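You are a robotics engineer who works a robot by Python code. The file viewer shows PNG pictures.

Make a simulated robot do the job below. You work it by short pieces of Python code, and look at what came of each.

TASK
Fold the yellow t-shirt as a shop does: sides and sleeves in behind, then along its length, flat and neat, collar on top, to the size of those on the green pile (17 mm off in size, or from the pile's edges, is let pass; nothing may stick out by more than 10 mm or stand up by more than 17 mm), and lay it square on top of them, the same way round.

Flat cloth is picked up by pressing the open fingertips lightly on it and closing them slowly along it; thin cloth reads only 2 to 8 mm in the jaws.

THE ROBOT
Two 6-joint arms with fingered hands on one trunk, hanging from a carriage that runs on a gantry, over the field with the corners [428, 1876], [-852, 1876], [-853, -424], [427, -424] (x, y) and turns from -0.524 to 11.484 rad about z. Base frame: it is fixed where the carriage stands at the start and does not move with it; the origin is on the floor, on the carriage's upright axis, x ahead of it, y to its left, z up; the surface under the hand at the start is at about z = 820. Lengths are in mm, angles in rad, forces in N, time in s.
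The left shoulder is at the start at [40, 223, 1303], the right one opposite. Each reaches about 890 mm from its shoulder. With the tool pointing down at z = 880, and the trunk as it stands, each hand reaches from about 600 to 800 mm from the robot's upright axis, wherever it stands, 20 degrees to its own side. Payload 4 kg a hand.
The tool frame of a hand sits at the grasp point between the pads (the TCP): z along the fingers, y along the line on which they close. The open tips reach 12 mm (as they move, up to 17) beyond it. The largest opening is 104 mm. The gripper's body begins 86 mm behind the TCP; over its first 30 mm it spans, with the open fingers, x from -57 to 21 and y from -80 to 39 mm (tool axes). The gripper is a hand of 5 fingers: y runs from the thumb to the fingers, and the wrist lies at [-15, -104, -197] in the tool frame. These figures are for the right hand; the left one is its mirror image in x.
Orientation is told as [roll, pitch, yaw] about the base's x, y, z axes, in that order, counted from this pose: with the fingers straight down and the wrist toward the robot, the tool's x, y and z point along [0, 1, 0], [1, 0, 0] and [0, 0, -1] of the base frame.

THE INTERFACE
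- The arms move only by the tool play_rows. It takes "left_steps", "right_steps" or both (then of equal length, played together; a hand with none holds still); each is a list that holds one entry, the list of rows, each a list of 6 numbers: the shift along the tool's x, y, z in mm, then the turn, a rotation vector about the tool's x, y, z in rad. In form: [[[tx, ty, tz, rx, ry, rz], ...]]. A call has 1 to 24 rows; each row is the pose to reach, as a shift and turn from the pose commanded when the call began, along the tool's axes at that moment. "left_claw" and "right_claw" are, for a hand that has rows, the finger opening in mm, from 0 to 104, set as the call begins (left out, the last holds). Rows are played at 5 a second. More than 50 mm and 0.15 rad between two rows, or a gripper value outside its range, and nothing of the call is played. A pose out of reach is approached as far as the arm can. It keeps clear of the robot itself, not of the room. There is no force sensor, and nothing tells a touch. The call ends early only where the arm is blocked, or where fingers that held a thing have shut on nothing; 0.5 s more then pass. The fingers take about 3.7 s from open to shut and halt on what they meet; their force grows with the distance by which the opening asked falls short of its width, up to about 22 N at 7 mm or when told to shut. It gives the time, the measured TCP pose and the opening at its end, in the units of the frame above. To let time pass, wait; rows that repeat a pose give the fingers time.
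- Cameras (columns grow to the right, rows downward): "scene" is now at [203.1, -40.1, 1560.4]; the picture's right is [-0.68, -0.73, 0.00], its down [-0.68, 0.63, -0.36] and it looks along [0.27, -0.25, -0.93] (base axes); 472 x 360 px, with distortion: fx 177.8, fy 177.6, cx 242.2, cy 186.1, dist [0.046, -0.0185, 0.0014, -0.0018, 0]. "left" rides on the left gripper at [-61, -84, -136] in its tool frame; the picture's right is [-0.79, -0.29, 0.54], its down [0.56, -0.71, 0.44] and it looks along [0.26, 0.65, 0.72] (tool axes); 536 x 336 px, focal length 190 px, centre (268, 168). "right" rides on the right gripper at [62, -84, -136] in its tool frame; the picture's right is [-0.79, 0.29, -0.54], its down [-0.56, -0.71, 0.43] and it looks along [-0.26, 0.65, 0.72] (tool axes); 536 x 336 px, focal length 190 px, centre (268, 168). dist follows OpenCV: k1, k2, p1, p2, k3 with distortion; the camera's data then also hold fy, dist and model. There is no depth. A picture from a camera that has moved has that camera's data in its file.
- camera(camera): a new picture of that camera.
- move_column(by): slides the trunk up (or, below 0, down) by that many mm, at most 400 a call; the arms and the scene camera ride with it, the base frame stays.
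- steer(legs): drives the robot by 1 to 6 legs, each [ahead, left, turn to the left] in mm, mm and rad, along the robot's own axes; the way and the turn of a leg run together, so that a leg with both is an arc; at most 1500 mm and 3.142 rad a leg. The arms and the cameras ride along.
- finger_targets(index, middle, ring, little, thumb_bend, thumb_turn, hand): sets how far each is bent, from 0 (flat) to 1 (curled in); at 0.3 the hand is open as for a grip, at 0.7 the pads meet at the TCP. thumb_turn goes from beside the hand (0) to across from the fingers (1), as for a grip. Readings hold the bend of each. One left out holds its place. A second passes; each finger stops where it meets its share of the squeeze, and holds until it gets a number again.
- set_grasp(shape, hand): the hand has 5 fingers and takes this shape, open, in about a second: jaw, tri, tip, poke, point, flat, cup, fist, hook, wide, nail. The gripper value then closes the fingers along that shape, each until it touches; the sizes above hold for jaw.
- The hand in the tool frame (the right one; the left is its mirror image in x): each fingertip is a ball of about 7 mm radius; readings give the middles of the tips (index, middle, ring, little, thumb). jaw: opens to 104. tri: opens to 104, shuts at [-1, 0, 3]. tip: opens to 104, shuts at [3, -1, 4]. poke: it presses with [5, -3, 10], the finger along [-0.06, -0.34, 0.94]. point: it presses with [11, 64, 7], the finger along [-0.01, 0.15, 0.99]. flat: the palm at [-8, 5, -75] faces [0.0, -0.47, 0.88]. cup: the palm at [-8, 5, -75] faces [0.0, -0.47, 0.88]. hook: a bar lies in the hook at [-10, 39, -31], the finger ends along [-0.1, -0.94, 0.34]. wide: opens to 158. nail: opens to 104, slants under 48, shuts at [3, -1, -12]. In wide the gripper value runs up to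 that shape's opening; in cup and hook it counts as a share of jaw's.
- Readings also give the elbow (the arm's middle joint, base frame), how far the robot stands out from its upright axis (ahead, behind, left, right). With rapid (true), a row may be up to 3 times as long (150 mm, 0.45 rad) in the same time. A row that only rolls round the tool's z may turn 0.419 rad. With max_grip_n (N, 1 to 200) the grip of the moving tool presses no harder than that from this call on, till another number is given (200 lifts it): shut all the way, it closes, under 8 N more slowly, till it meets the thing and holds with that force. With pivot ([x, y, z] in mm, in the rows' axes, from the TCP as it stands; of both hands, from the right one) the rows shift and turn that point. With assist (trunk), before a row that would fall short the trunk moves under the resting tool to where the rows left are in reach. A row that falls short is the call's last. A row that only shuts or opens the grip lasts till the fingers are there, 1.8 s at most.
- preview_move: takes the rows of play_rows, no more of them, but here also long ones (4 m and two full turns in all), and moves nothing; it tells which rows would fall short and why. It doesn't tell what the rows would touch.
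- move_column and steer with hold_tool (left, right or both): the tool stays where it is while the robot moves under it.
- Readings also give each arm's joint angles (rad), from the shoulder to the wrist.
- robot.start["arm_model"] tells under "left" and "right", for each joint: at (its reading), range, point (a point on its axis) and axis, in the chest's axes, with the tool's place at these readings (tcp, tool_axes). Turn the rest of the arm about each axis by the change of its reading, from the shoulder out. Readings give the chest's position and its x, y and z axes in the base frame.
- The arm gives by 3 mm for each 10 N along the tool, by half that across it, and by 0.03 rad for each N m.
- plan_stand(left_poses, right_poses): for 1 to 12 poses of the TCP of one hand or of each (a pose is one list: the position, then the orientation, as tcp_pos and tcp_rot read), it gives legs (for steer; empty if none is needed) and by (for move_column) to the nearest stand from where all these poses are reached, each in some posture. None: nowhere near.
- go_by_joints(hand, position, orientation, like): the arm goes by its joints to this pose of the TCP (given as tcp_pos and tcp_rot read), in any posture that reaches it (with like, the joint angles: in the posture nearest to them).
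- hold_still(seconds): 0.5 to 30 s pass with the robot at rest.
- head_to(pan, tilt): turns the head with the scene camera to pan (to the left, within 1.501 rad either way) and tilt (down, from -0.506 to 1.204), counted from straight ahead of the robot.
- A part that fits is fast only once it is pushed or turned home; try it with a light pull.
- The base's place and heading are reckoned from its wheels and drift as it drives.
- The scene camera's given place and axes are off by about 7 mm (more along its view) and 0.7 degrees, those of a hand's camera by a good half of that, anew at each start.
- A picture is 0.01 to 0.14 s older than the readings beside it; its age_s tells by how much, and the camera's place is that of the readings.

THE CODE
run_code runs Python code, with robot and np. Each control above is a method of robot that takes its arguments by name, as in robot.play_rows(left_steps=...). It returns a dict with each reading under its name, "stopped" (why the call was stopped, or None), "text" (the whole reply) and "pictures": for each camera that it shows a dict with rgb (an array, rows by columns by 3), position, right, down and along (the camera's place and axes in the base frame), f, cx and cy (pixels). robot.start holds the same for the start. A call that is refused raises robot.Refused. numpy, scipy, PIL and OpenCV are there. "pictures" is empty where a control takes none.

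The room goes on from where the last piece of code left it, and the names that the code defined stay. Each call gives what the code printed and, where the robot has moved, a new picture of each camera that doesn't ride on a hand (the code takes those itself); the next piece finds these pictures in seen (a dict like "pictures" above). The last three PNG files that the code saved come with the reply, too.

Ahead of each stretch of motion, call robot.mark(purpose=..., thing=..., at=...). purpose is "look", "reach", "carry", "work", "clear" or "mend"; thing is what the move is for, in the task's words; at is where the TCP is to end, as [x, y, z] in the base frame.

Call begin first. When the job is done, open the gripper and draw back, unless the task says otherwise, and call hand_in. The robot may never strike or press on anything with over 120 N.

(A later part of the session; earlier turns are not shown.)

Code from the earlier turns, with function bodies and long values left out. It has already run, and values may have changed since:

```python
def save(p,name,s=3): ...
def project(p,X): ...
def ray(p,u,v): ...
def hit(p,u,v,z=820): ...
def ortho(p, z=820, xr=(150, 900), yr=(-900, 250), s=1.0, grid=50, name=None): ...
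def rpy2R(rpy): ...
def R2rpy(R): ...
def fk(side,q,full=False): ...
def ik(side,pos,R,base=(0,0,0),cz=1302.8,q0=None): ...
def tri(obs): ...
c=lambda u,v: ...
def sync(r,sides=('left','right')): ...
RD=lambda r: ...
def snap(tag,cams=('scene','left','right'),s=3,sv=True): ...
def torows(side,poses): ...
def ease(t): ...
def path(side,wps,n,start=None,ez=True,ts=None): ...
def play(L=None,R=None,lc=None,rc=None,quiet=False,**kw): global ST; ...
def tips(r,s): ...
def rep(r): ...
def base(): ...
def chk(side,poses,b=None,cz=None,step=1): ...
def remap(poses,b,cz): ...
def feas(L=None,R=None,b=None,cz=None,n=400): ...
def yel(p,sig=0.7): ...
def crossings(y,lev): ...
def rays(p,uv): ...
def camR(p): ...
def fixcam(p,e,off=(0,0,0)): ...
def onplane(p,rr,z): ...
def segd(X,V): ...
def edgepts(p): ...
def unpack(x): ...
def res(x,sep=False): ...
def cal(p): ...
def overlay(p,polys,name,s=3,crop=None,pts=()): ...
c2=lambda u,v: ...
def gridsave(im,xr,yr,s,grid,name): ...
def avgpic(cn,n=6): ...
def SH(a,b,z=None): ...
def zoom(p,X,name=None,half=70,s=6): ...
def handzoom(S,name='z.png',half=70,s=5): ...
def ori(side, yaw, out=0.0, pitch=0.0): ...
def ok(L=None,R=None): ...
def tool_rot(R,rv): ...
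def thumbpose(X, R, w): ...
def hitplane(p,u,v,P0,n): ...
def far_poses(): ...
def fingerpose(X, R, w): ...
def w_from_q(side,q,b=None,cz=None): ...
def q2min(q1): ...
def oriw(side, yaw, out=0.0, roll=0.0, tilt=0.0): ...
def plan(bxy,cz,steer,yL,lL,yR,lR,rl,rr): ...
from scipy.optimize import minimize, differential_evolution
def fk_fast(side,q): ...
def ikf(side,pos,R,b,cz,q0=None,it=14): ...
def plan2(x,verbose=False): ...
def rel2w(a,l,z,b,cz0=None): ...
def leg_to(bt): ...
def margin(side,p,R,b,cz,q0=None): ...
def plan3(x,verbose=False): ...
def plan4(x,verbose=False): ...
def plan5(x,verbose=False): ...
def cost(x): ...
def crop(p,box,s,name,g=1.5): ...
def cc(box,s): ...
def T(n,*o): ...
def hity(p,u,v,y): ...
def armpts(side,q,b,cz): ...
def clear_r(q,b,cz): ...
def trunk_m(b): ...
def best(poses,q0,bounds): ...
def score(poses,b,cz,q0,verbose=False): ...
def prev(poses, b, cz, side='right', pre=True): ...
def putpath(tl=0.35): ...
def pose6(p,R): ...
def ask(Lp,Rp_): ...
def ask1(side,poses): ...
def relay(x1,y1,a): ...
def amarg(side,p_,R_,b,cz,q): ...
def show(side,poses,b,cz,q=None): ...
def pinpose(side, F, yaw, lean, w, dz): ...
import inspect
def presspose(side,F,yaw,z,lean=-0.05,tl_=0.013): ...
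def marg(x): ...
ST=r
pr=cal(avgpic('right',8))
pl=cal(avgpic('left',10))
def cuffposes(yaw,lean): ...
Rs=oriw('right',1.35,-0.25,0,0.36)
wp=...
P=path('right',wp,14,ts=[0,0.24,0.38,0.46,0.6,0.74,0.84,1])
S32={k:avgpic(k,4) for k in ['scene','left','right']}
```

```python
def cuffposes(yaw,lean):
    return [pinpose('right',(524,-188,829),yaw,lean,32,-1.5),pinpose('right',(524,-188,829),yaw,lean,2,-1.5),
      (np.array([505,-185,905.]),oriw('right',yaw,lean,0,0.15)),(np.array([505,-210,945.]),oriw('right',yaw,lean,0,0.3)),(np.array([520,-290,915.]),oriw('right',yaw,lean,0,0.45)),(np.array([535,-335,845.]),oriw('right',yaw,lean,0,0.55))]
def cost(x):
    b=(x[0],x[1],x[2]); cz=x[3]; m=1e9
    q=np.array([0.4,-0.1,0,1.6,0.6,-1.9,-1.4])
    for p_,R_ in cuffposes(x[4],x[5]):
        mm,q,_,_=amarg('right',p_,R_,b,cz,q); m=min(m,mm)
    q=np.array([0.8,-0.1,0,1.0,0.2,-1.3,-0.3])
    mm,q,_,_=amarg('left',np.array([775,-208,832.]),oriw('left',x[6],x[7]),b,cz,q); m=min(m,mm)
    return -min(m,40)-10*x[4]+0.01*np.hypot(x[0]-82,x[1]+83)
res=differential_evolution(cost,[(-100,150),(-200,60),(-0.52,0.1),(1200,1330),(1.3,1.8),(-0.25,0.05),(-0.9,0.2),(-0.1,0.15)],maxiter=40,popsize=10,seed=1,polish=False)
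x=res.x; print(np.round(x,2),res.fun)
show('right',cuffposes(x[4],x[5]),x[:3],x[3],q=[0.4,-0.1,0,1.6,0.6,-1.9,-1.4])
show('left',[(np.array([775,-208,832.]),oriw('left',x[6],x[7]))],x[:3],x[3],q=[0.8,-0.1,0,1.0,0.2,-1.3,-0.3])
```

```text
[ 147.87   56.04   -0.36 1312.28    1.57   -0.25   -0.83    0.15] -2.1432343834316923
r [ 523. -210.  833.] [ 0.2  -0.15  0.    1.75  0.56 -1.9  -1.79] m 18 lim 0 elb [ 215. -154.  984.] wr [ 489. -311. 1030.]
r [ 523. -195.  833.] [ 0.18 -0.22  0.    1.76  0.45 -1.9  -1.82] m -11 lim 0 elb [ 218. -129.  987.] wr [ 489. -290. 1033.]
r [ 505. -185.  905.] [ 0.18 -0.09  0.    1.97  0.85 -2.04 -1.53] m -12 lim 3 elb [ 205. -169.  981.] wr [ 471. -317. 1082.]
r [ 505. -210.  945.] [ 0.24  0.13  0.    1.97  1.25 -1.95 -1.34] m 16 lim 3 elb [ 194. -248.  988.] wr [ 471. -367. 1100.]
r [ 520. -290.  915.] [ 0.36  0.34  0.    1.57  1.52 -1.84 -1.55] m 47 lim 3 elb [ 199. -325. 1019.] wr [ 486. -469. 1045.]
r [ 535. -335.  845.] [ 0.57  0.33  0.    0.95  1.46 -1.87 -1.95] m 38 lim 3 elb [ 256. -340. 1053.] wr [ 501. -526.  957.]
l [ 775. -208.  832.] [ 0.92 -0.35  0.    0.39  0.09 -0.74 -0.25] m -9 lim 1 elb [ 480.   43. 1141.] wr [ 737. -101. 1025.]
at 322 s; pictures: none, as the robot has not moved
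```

```python
def cost(x):
    b=(x[0],x[1],x[2]); cz=x[3]; m=1e9
    q=np.array([0.4,-0.1,0,1.6,0.6,-1.9,-1.4])
    for p_,R_ in cuffposes(x[4],x[5]):
        mm,q,_,_=amarg('right',p_,R_,b,cz,q); m=min(m,mm)
    return -min(m,35)-20*x[4]+0.01*np.hypot(x[0]-82,x[1]+83)+0.01*np.hypot(x[0]+290,x[1]+340)+10*abs(x[2])+0.02*abs(cz-1300)
res=differential_evolution(cost,[(-200,100),(-300,60),(-0.3,0.3),(1230,1330),(1.5,1.85),(-0.15,0.0)],maxiter=40,popsize=10,seed=1,polish=False)
x=res.x; print(np.round(x,2),res.fun)
show('right',cuffposes(x[4],x[5]),x[:3],x[3],q=[0.4,-0.1,0,1.6,0.6,-1.9,-1.4])
print(ST['trunk travel left (down, up)'])
```

```text
[ -34.68 -183.88    0.17 1313.7     1.85   -0.12] -65.43980358366505
r [ 530. -210.  833.] [ 0.52 -0.11  0.    1.26  0.54 -1.69 -1.57] m 59 lim 0 elb [ 230. -326. 1033.] wr [ 549. -309. 1033.]
r [ 526. -195.  833.] [ 0.52 -0.16  0.    1.26  0.46 -1.69 -1.57] m 39 lim 0 elb [ 225. -310. 1034.] wr [ 544. -288. 1036.]
r [ 505. -185.  905.] [ 0.48 -0.1   0.    1.52  0.74 -1.85 -1.39] m 45 lim 3 elb [ 219. -331. 1025.] wr [ 533. -315. 1085.]
r [ 505. -210.  945.] [ 0.48  0.05  0.    1.6   1.06 -1.85 -1.27] m 44 lim 3 elb [ 229. -382. 1024.] wr [ 540. -364. 1103.]
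r [ 520. -290.  915.] [ 0.49  0.29  0.    1.37  1.41 -1.76 -1.45] m 72 lim 3 elb [ 239. -465. 1038.] wr [ 561. -465. 1048.]
r [ 535. -335.  845.] [ 0.68  0.33  0.    0.75  1.42 -1.76 -1.87] m 45 lim 1 elb [ 285. -469. 1079.] wr [ 580. -522.  959.]
[-573.0, 227.0]
at 322 s; pictures: none, as the robot has not moved
```

```python
robot.mark(purpose='reach',thing='yellow t-shirt, left sleeve',at=[530,-210,833])
r=robot.move_column(by=72); ST=r; sync(r)
r=robot.steer(legs=[leg_to((-35,-184,0.17))]); ST=r; sync(r); rep(r); print(base())
Rc_=oriw('right',1.85,-0.12,0,0.05)
P=path('right',[((600,-212,930),oriw('right',1.72,-0.16,0,0.15)),((535,-214,885),Rc_)],9)
ok(None,P)
r=play(None,P,rc=32)
S33={k:avgpic(k,5) for k in ['scene','left','right']}
save(S33['right'],'right.png',2)
ortho(cal(S33['right']),828,(400,640),(-330,-110),4,20,'o_right.png')
ortho(cal(S33['left']),826,(340,860),(-470,-90),2,50,'o_left.png');
```

```text
t 324.8 stopped None chest [-32.9, -183.7, 1312.2]
  left [519.6, 82.0, 1131.7] [-0.096, -0.147, -0.777] err [0. 0. 0.] w 35.1 bend [0.56, 0.56, 0.56, 0.56, 0.56, 1.0]
     tips [[-7.8, 25.5, 4.7], [9.8, 25.7, 3.6], [28.2, 24.9, 0.4], [48.8, 26.3, -12.0], [0.4, -25.8, 3.0]]
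  right [682.5, -205.9, 947.7] [-0.25, -0.365, 1.517] err [0. 0. 0.] w 35.5 bend [0.56, 0.56, 0.56, 0.56, 0.56, 1.0]
     tips [[8.2, 24.5, 3.5], [-10.1, 25.8, 3.4], [-28.0, 25.0, 0.2], [-49.8, 26.1, -12.3], [-0.1, -25.7, 3.3]]
(-33.7, -184.3, 0.175)
t 327.1 stopped None chest [-33.1, -183.9, 1312.2]
  left [519.4, 81.8, 1132.1] [-0.096, -0.147, -0.777] err [-0.2 -0.2  0.4] w 35.1 bend [0.56, 0.56, 0.56, 0.56, 0.56, 1.0]
     tips [[-7.8, 25.5, 4.7], [9.8, 25.7, 3.6], [28.2, 24.9, 0.4], [48.8, 26.3, -12.0], [0.4, -25.8, 3.0]]
  right [535.4, -214.1, 885.2] [-0.124, -0.052, 1.852] err [ 0.4 -0.1  0.2] w 32.0 bend [0.58, 0.58, 0.58, 0.57, 0.58, 1.0]
     tips [[7.8, 23.4, 3.7], [-9.7, 23.1, 4.1], [-28.0, 22.5, 0.5], [-47.4, 25.3, -12.1], [0.0, -24.5, 3.4]]
at 327 s; pictures: scene, right.png, o_right.png, o_left.png
```

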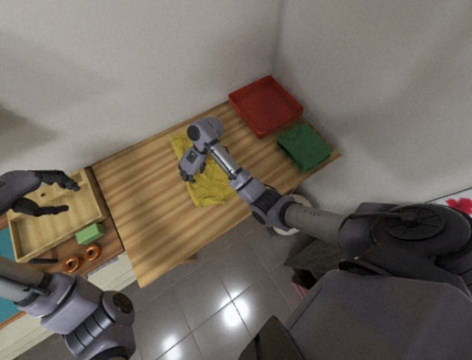

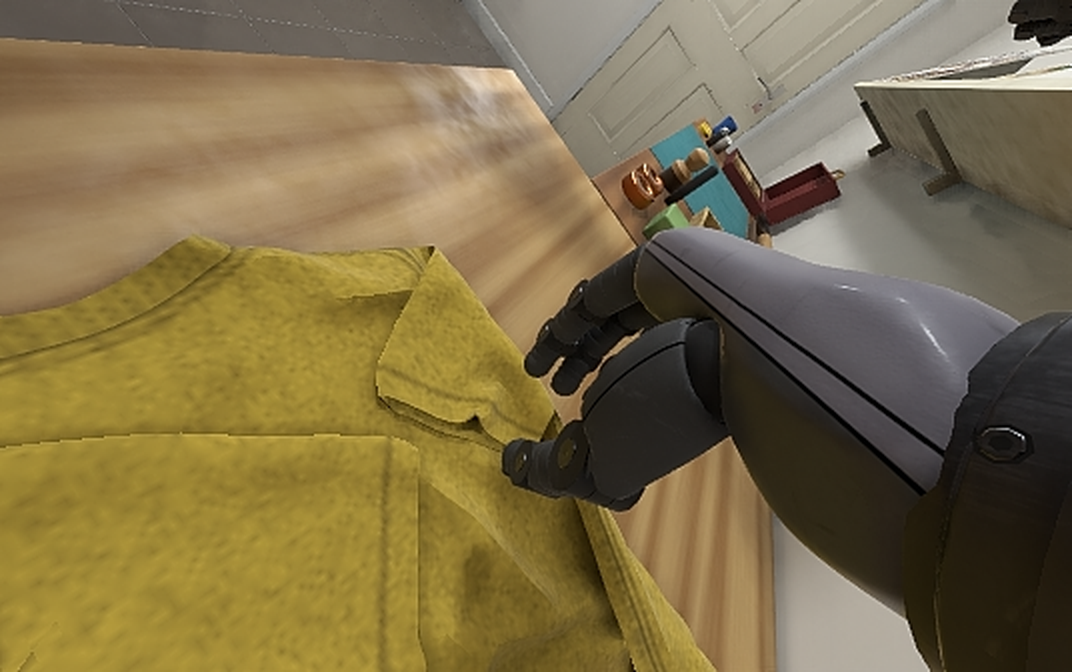

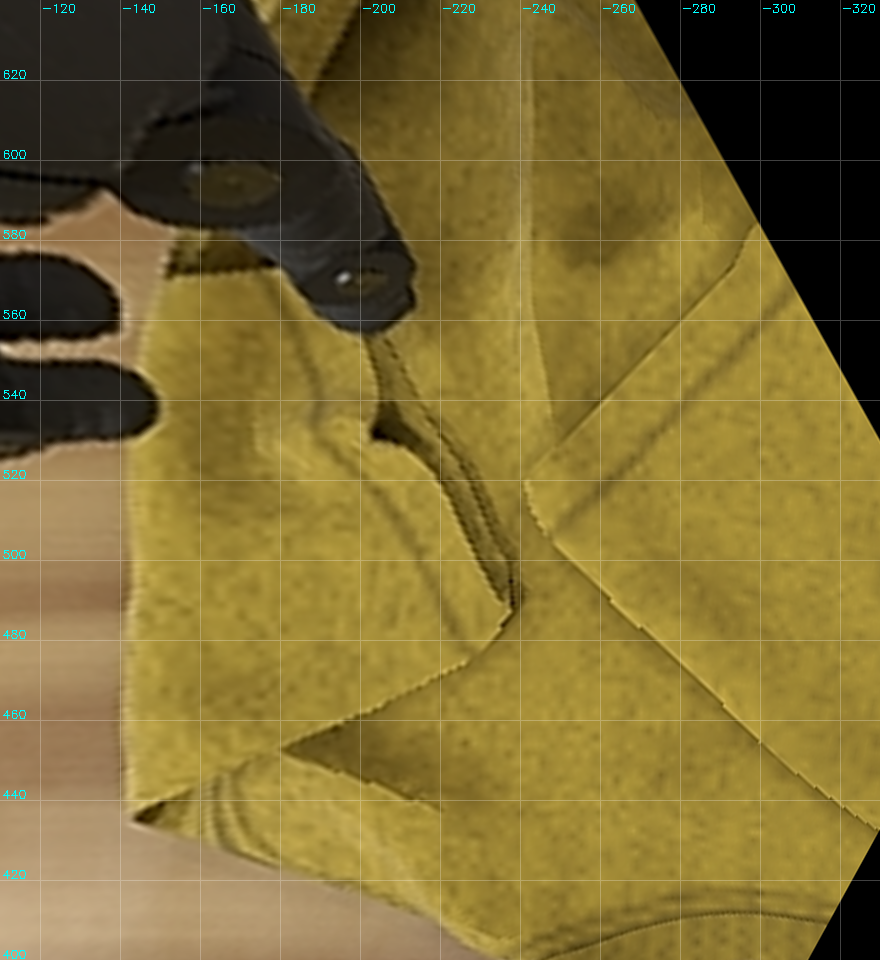

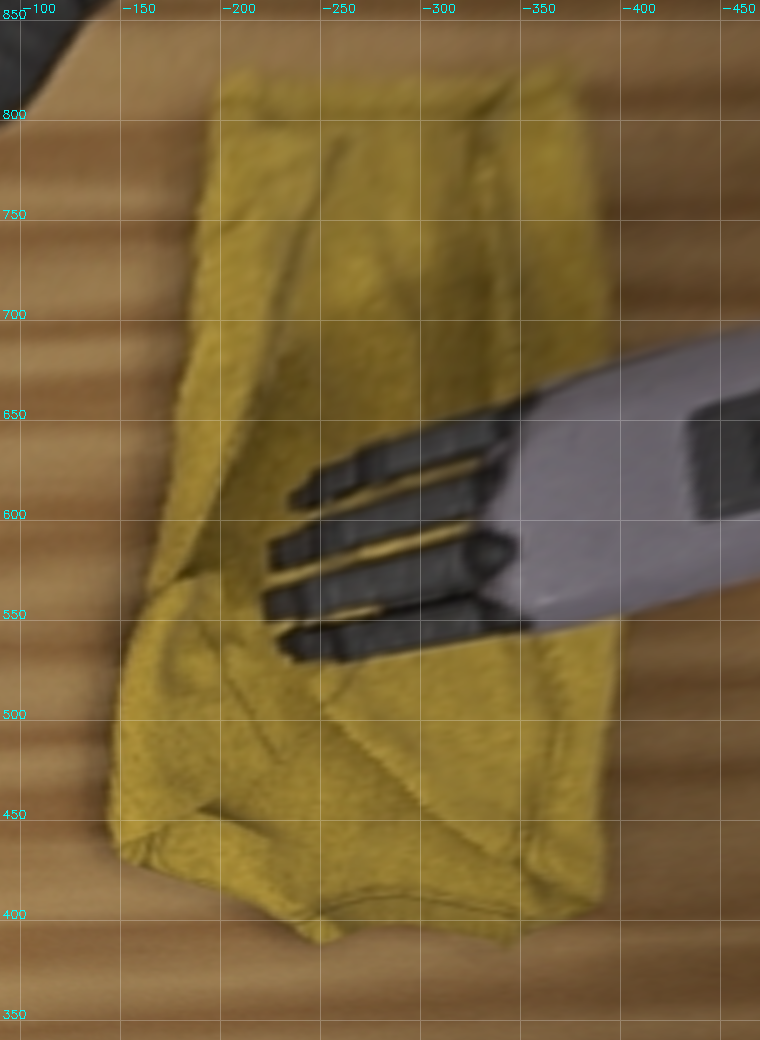

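```python
F=(524,-187,828.5)
C0=pinpose('right',F,1.85,-0.12,30,-1.3)
print(np.round(C0[0]+C0[1]@np.array([0,-23.3,3.2]),1))
P=path('right',[(C0[0]+[0,0,16],C0[1]),C0],7)
ok(None,P)
r=play(None,P,rc=29)
print(np.round(tips(ST,'right'),1))
p=avgpic('right',4); crop(p,(160,110,360,280),5,'rc.png',1.7)
```

```text
[ 536.3 -230.1  829.9]
t 328.8 stopped None chest [-33.0, -184.0, 1312.4]
  left [519.5, 81.8, 1132.2] [-0.096, -0.147, -0.777] err [-0.1 -0.2  0.5] w 35.1 bend [0.56, 0.56, 0.56, 0.56, 0.56, 1.0]
     tips [[-7.8, 25.5, 4.7], [9.8, 25.7, 3.6], [28.2, 24.9, 0.4], [48.8, 26.3, -12.0], [0.4, -25.8, 3.0]]
  right [529.3, -207.1, 835.3] [-0.117, 0.009, 1.853] err [-0.1  0.6  2.5] w 30.0 bend [0.59, 0.59, 0.58, 0.59, 0.58, 1.0]
     tips [[6.4, 21.1, 3.9], [-10.6, 21.8, 3.2], [-28.6, 22.5, 0.9], [-48.0, 22.7, -11.9], [0.1, -23.2, 3.4]]
[[ 517.8 -188.5  830.5]
 [ 533.7 -183.1  833.2]
 [ 550.4 -177.5  837.5]
 [ 567.4 -172.3  852.5]
 [ 536.1 -229.3  832.1]]
at 329 s; pictures: scene, rc.png
```

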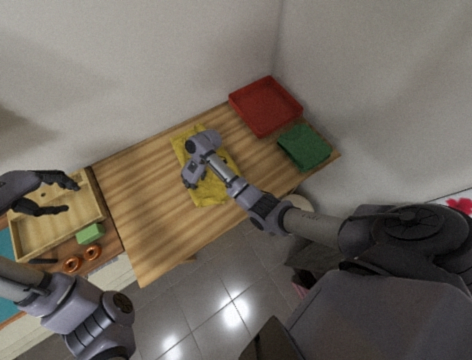

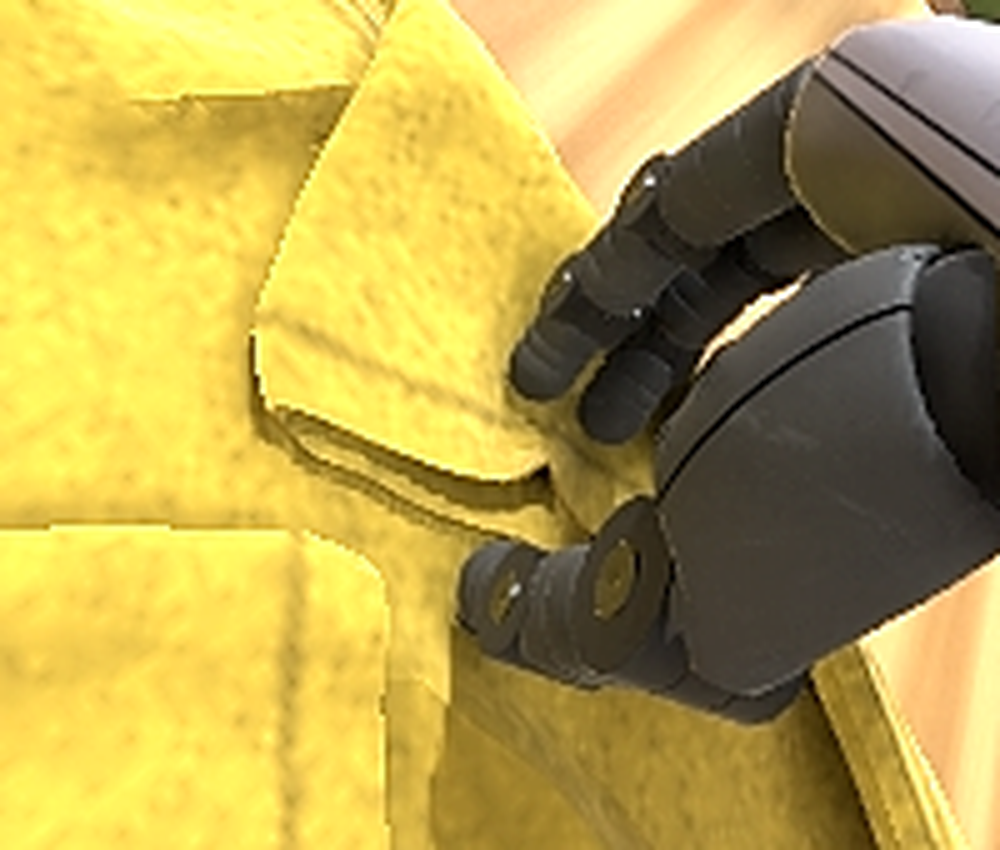

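```python
P=[pinpose('right',F,1.85,-0.12,max(30-5.3*k,2),dz) for k,dz in zip(range(1,9),[0.2,0.4,0.4,0.2,0,-0.5,-0.7,-0.7])]
ok(None,P)
r=play(None,P,rc=0)
print(np.round(tips(ST,'right'),1))
p=avgpic('right',4); crop(p,(160,110,360,280),5,'rc.png',1.7)
```

```text
t 330.9 stopped None chest [-32.9, -184.0, 1312.2]
  left [519.6, 81.8, 1132.2] [-0.096, -0.147, -0.777] err [ 0.  -0.2  0.5] w 35.1 bend [0.56, 0.56, 0.56, 0.56, 0.56, 1.0]
     tips [[-7.8, 25.5, 4.7], [9.8, 25.7, 3.6], [28.2, 24.9, 0.4], [48.8, 26.3, -12.0], [0.4, -25.8, 3.0]]
  right [526.3, -194.0, 835.3] [-0.119, -0.002, 1.854] err [0.7 0.3 2.8] w 0.0 bend [0.69, 0.7, 0.72, 0.72, 0.7, 1.0]
     tips [[6.3, 3.6, 4.9], [-9.5, 4.7, 5.7], [-26.3, 0.2, 0.9], [-43.0, 0.8, -12.3], [0.0, -9.3, 3.7]]
[[ 519.8 -192.1  829.7]
 [ 534.7 -186.7  830.8]
 [ 551.4 -186.5  837.5]
 [ 565.7 -181.7  852.6]
 [ 529.3 -202.8  831.6]]
at 331 s; pictures: scene, rc.png
```

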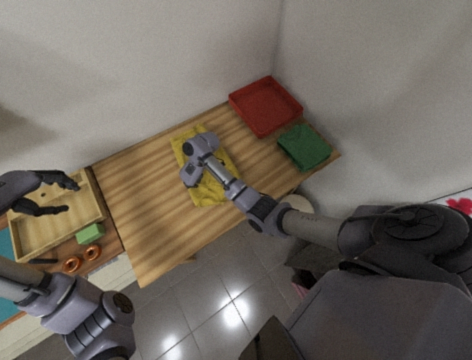

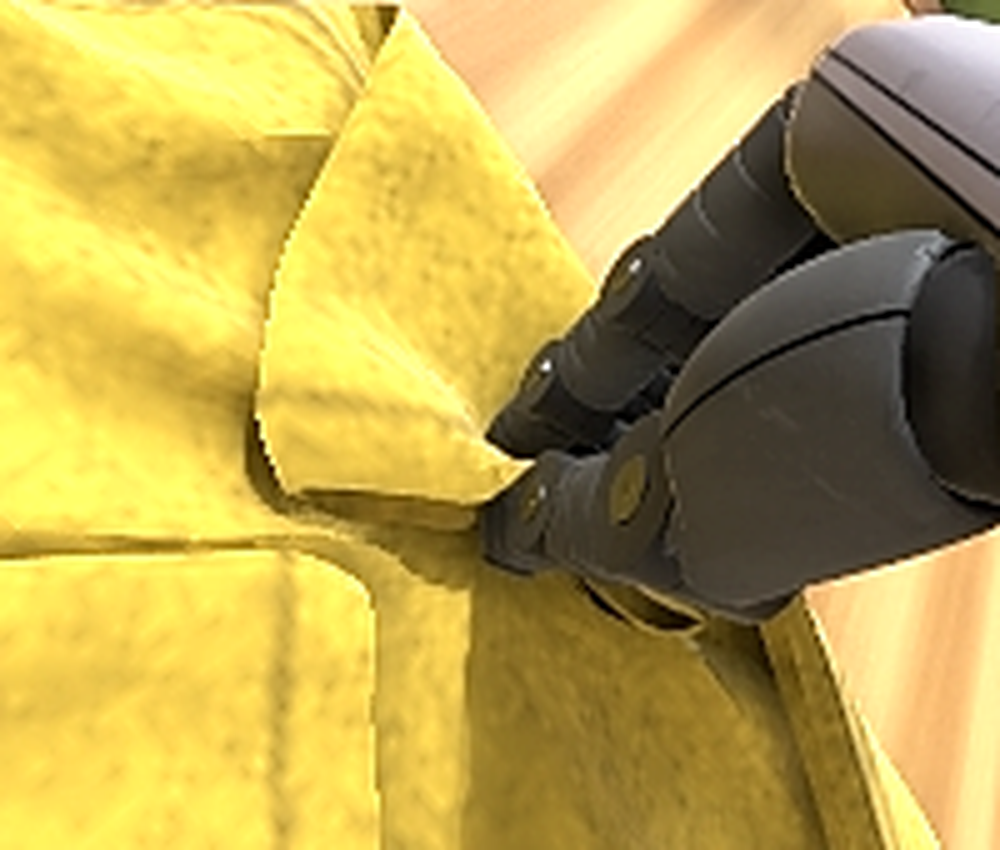

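```python
robot.mark(purpose='work',thing='yellow t-shirt, left sleeve',at=[535,-320,845])
P=path('right',[((522,-186,868),oriw('right',1.85,-0.12,0,0.08))],5)
ok(None,P)
r=play(None,P)
p=avgpic('right',4); crop(p,(60,80,360,336),3,'rc.png',1.7)
p=avgpic('left',4); ortho(cal(p),826,(340,860),(-470,-90),2,50,'o_left.png');
```

```text
t 333.3 stopped None chest [-33.1, -184.0, 1312.2]
  left [519.3, 81.8, 1132.1] [-0.096, -0.147, -0.777] err [-0.3 -0.2  0.4] w 35.1 bend [0.56, 0.56, 0.56, 0.56, 0.56, 1.0]
     tips [[-7.8, 25.5, 4.7], [9.8, 25.7, 3.6], [28.2, 24.9, 0.4], [48.8, 26.3, -12.0], [0.4, -25.8, 3.0]]
  right [522.1, -186.2, 867.7] [-0.12, -0.079, 1.853] err [ 0.1 -0.2 -0.3] w 0.0 bend [0.68, 0.7, 0.72, 0.72, 0.7, 1.0]
     tips [[6.3, 3.6, 4.9], [-9.9, 5.1, 6.6], [-26.3, 0.2, 0.9], [-43.0, 0.8, -12.3], [-1.3, -8.8, 3.5]]
at 333 s; pictures: scene, rc.png, o_left.png
```

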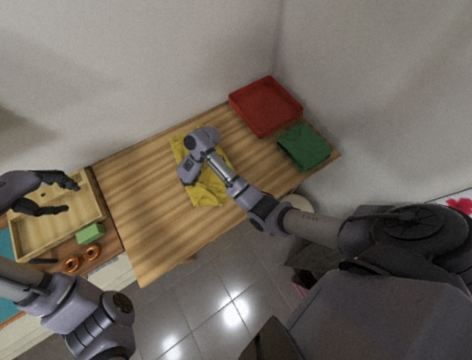

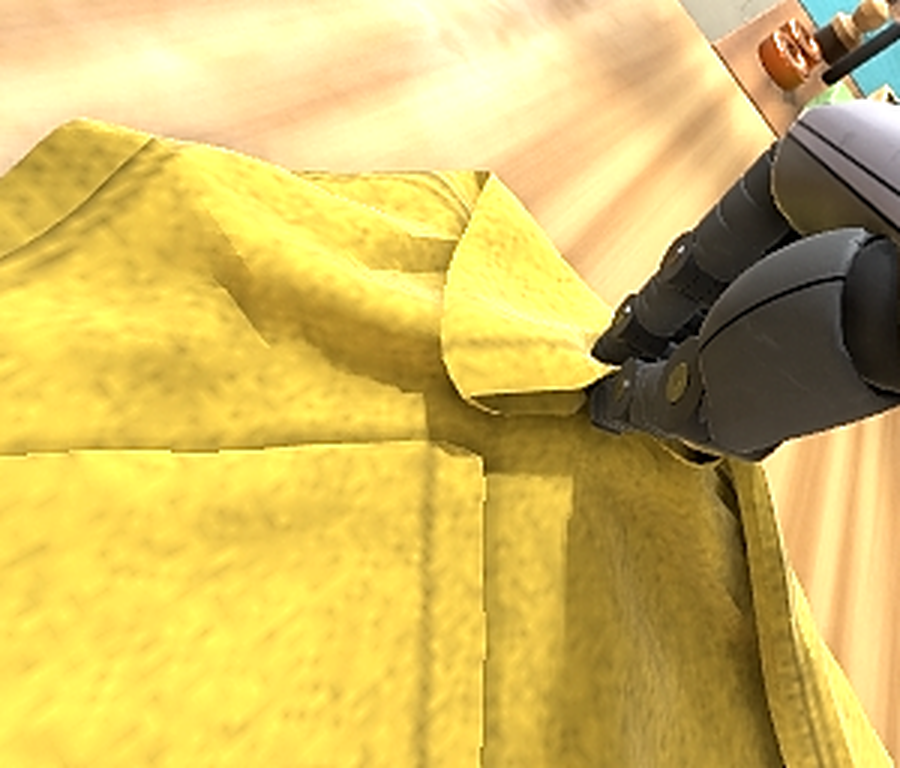

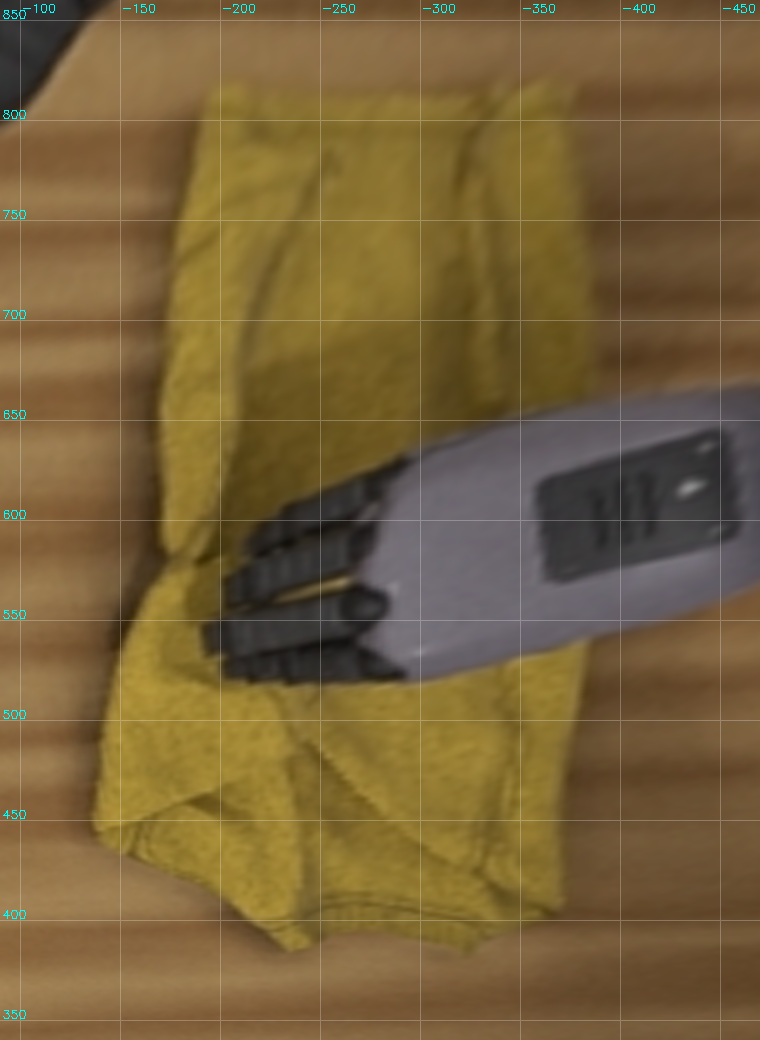

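```python
pr=avgpic('right',10); crop(pr,(190,160,330,280),8,'rc.png',2.6)
pl=avgpic('left',10); print(project(cal(pl),np.array([[522,-190,862]])))
crop(pl,(290,100,440,220),8,'lc.png',1.5)
ps=avgpic('scene',10); crop(ps,(150,110,260,220),9,'sc.png',1.5)
```

```text
[[378.51640178 153.64078604]]
at 333 s; pictures: rc.png, lc.png, sc.png
```

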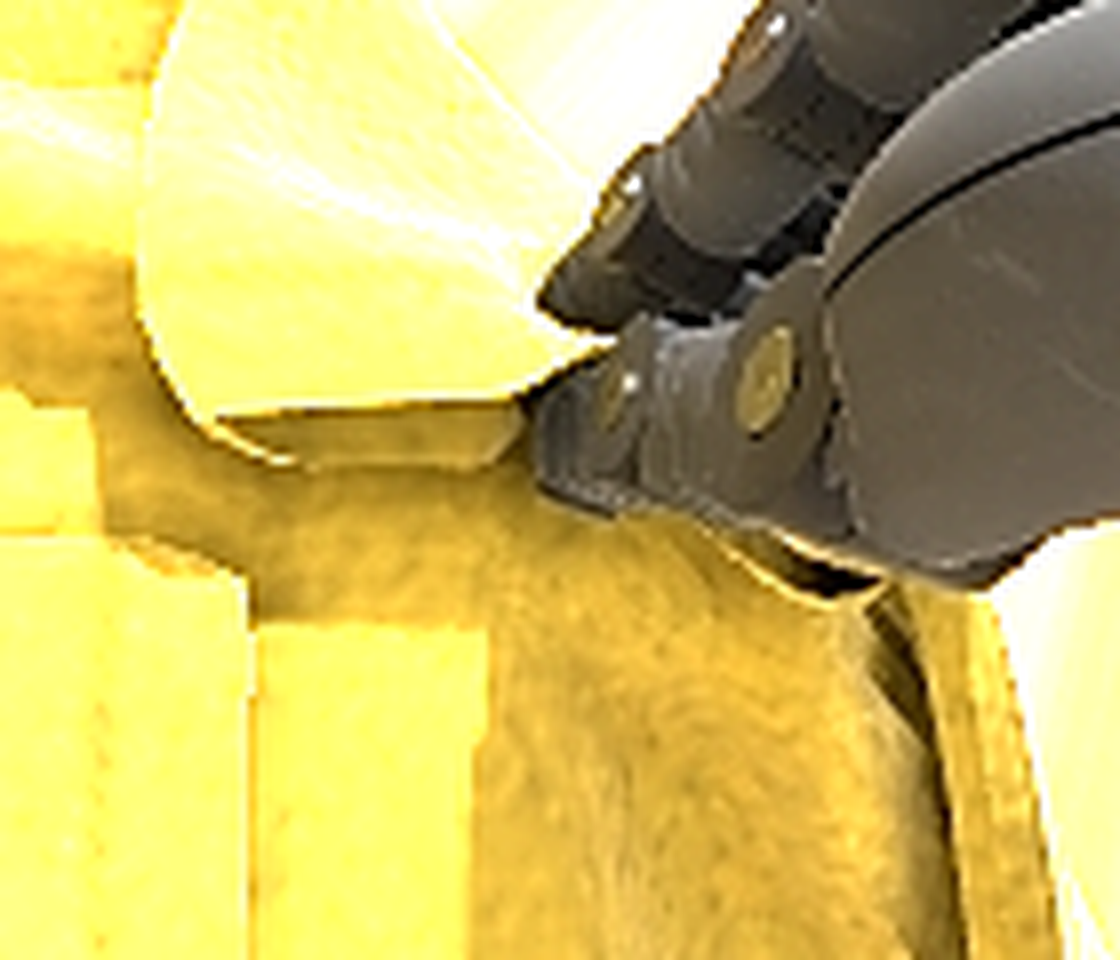

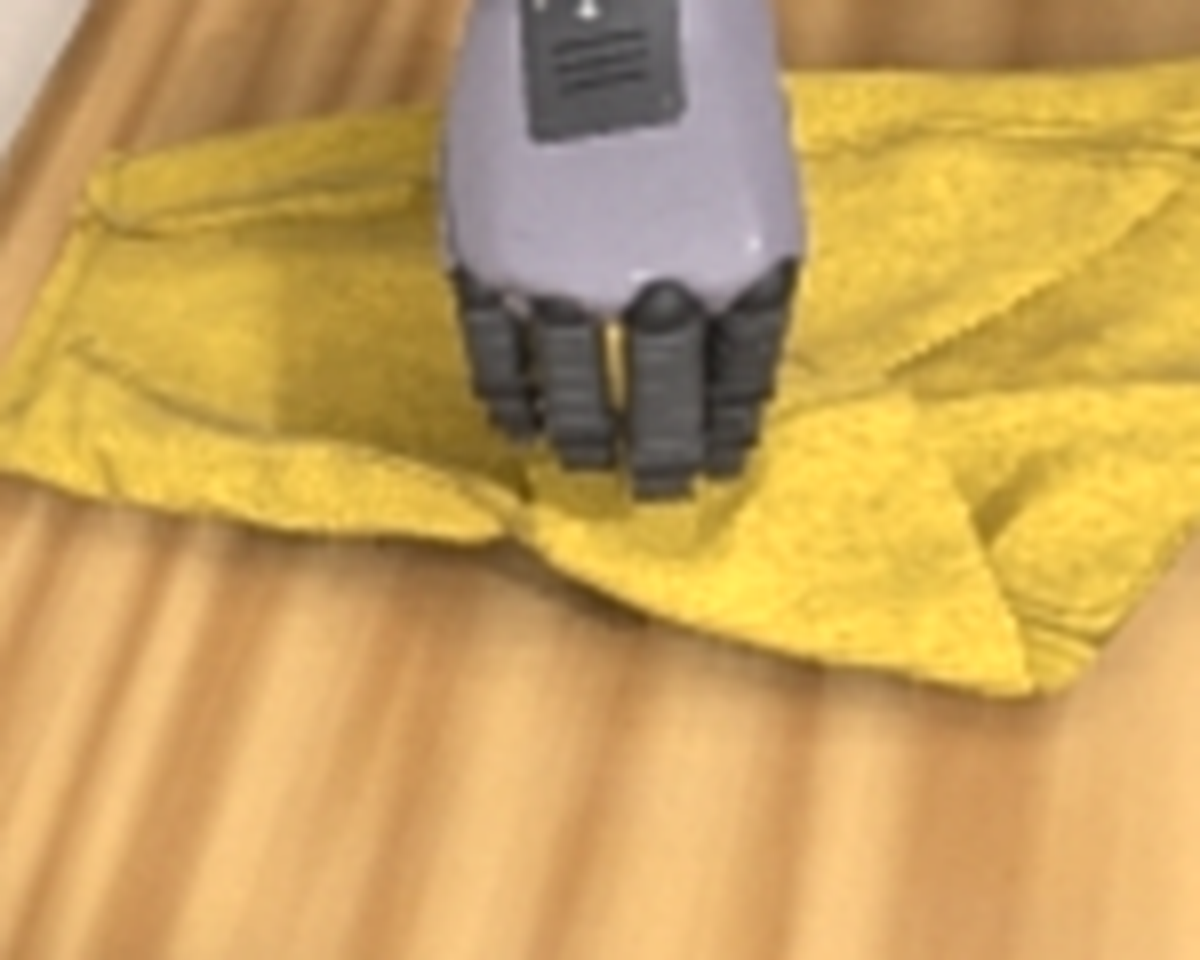

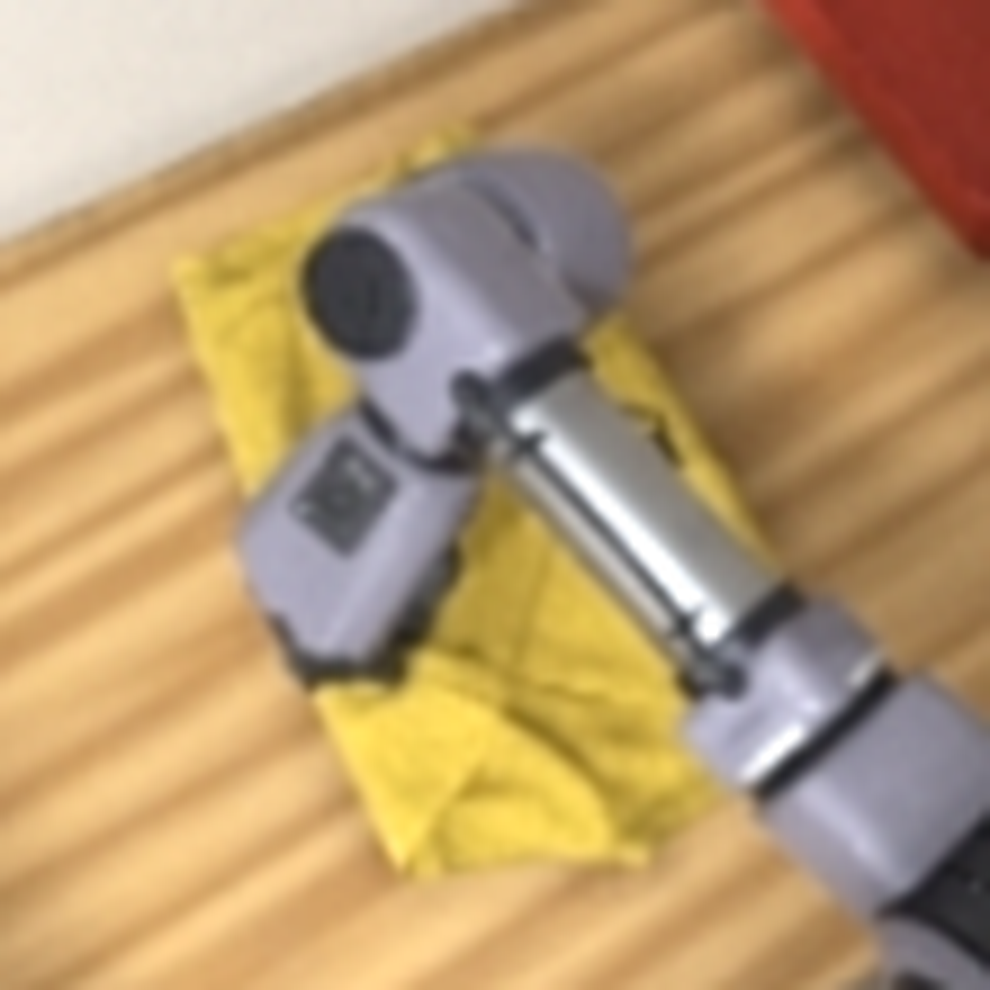

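```python
P=path('right',[((516,-164,903),oriw('right',1.8,-0.12,0,0.2)),((512,-172,934),oriw('right',1.75,-0.12,0,0.28))],7)
show('right',P[2::2],base(),1312,q=ST['right_joint angles'])
ok(None,P)
r=play(None,P)
p=avgpic('right',4); save(p,'right.png',2)
p=avgpic('left',4); ortho(cal(p),826,(340,860),(-470,-90),2,50,'o_left.png'); crop(p,(270,80,460,220),6,'lc.png',1.4)
```

```text
r [ 518. -166.  893.] [ 0.5  -0.12  0.    1.45  0.72 -1.77 -1.4 ] m 51 lim 0 elb [ 225. -322. 1027.] wr [ 542. -300. 1070.]
r [ 514. -165.  917.] [ 0.48 -0.1   0.    1.53  0.82 -1.78 -1.31] m 59 lim 0 elb [ 222. -333. 1023.] wr [ 536. -312. 1085.]
r [ 512. -172.  934.] [ 0.47 -0.06  0.    1.6   0.89 -1.78 -1.25] m 67 lim 3 elb [ 220. -345. 1019.] wr [ 531. -326. 1095.]
t 335.2 stopped None chest [-33.2, -183.9, 1312.2]
  left [519.3, 82.0, 1132.1] [-0.096, -0.147, -0.777] err [-0.3  0.   0.4] w 35.1 bend [0.56, 0.56, 0.56, 0.56, 0.56, 1.0]
     tips [[-7.8, 25.5, 4.7], [9.8, 25.7, 3.6], [28.2, 24.9, 0.4], [48.8, 26.3, -12.0], [0.4, -25.8, 3.0]]
  right [511.4, -172.0, 934.2] [-0.12, -0.281, 1.752] err [-0.6  0.   0.2] w 0.0 bend [0.68, 0.7, 0.72, 0.72, 0.7, 1.0]
     tips [[6.3, 3.6, 4.9], [-9.9, 5.1, 6.6], [-26.3, 0.2, 0.9], [-43.0, 0.8, -12.3], [-1.3, -8.8, 3.5]]
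at 335 s; pictures: scene, right.png, o_left.png, lc.png
```

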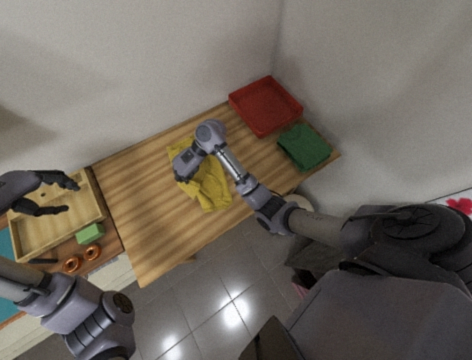

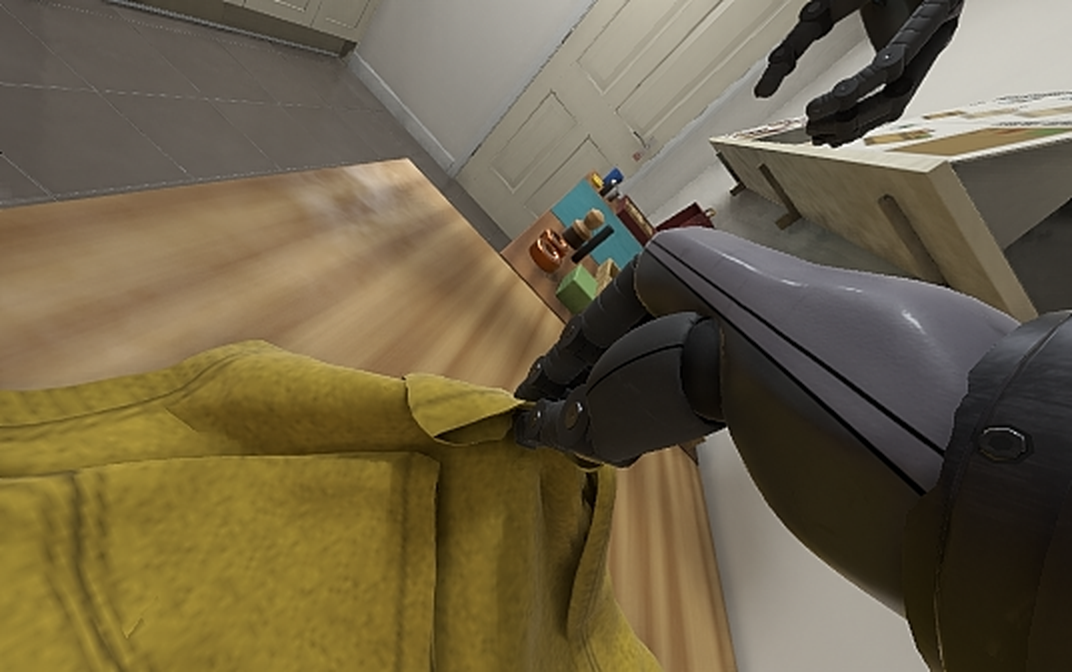

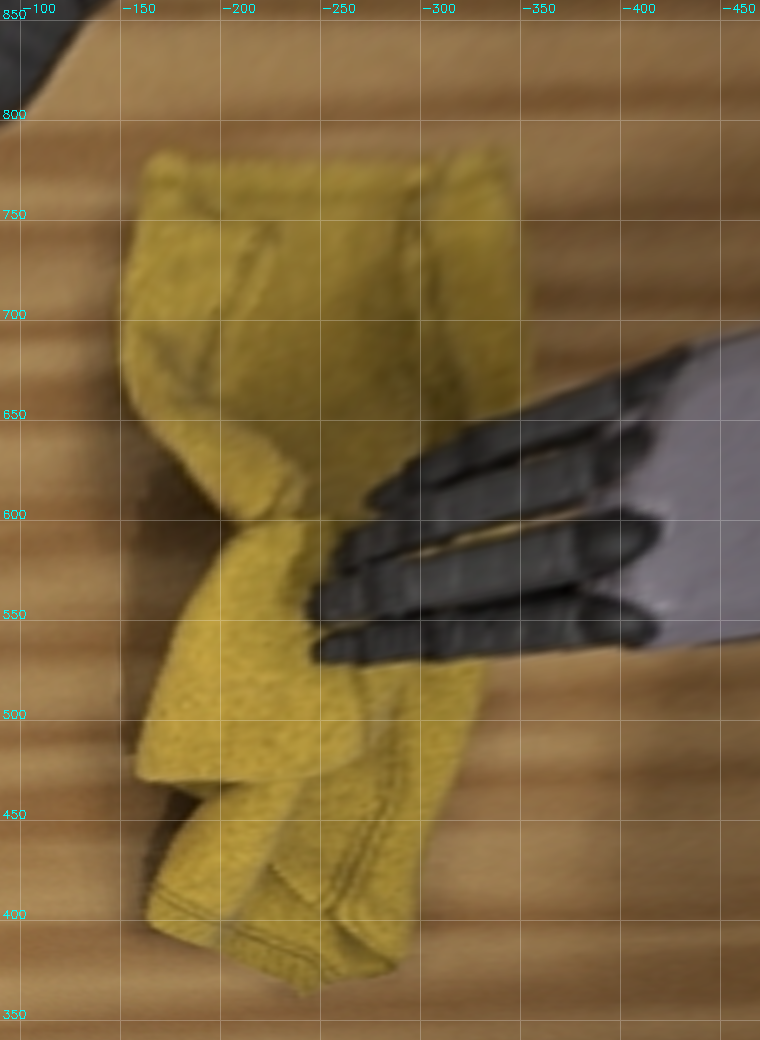

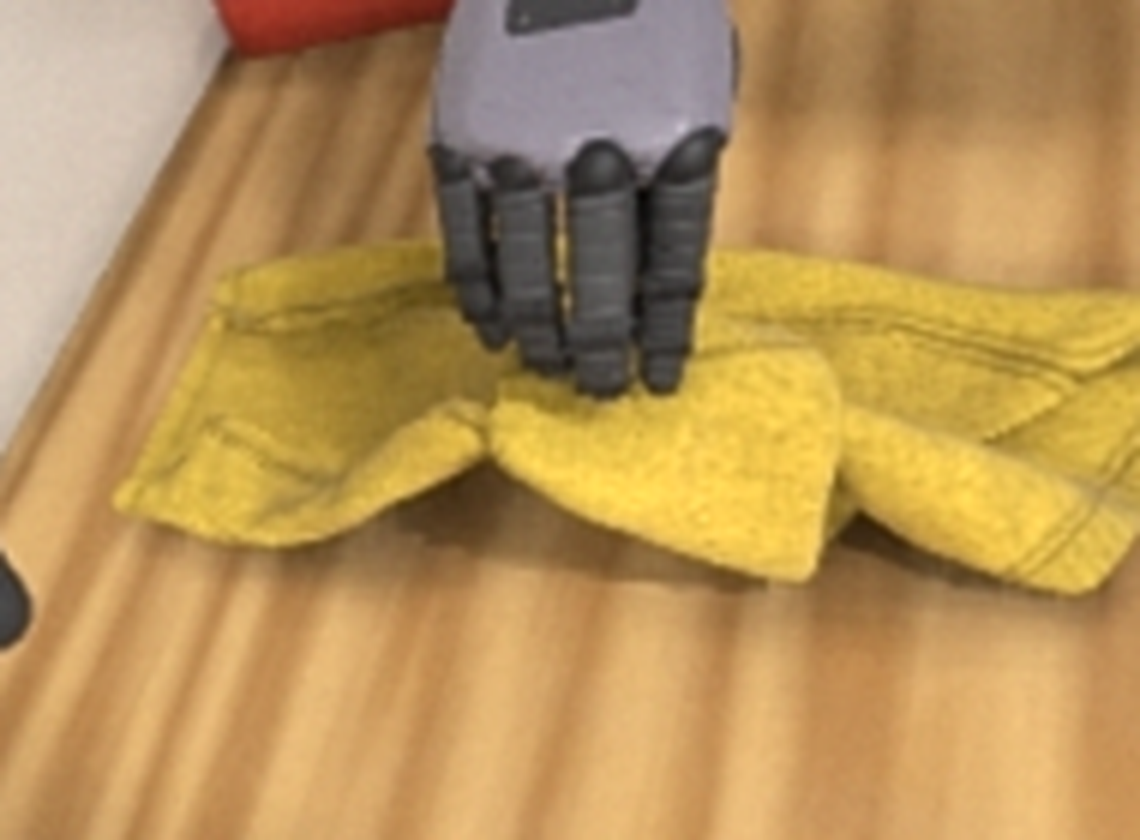

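```python
robot.mark(purpose='mend',thing='yellow t-shirt, body caught with the sleeve',at=[520,-142,840])
P=path('right',[((515,-153,890),oriw('right',1.8,-0.12,0,0.33)),((518,-143,858),oriw('right',1.83,-0.12,0,0.3)),((520,-140,840),oriw('right',1.85,-0.12,0,0.22))],12)
show('right',P[3::4],base(),1312,q=ST['right_joint angles'])
ok(None,P)
r=play(None,P)
p=avgpic('right',4); save(p,'right.png',2)
p=avgpic('left',4); ortho(cal(p),826,(320,860),(-450,-50),2,50,'o_left.png'); crop(p,(270,80,480,240),5,'lc.png',1.4)
```

```text
r [ 514. -159.  906.] [ 0.48 -0.07  0.    1.49  0.91 -1.72 -1.34] m 69 lim 0 elb [ 221. -342. 1021.] wr [ 539. -317. 1062.]
r [ 517. -144.  863.] [ 0.51 -0.09  0.    1.29  0.87 -1.65 -1.48] m 64 lim 0 elb [ 229. -332. 1028.] wr [ 549. -300. 1020.]
r [ 520. -140.  840.] [ 0.54 -0.14  0.    1.2   0.75 -1.63 -1.55] m 52 lim 0 elb [ 234. -317. 1035.] wr [ 552. -282. 1010.]
t 338.3 stopped None chest [-32.9, -184.0, 1312.3]
  left [519.7, 81.7, 1132.2] [-0.096, -0.147, -0.777] err [ 0.1 -0.3  0.5] w 35.1 bend [0.56, 0.56, 0.56, 0.56, 0.56, 1.0]
     tips [[-7.8, 25.5, 4.7], [9.8, 25.7, 3.6], [28.2, 24.9, 0.4], [48.8, 26.3, -12.0], [0.4, -25.8, 3.0]]
  right [519.6, -140.4, 840.4] [-0.12, -0.223, 1.852] err [-0.4 -0.4  0.4] w 0.0 bend [0.69, 0.7, 0.72, 0.72, 0.7, 1.0]
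     tips [[6.3, 3.6, 4.9], [-9.9, 5.1, 6.6], [-26.3, 0.2, 0.9], [-43.0, 0.8, -12.3], [-1.3, -8.8, 3.5]]
at 338 s; pictures: scene, right.png, o_left.png, lc.png
```

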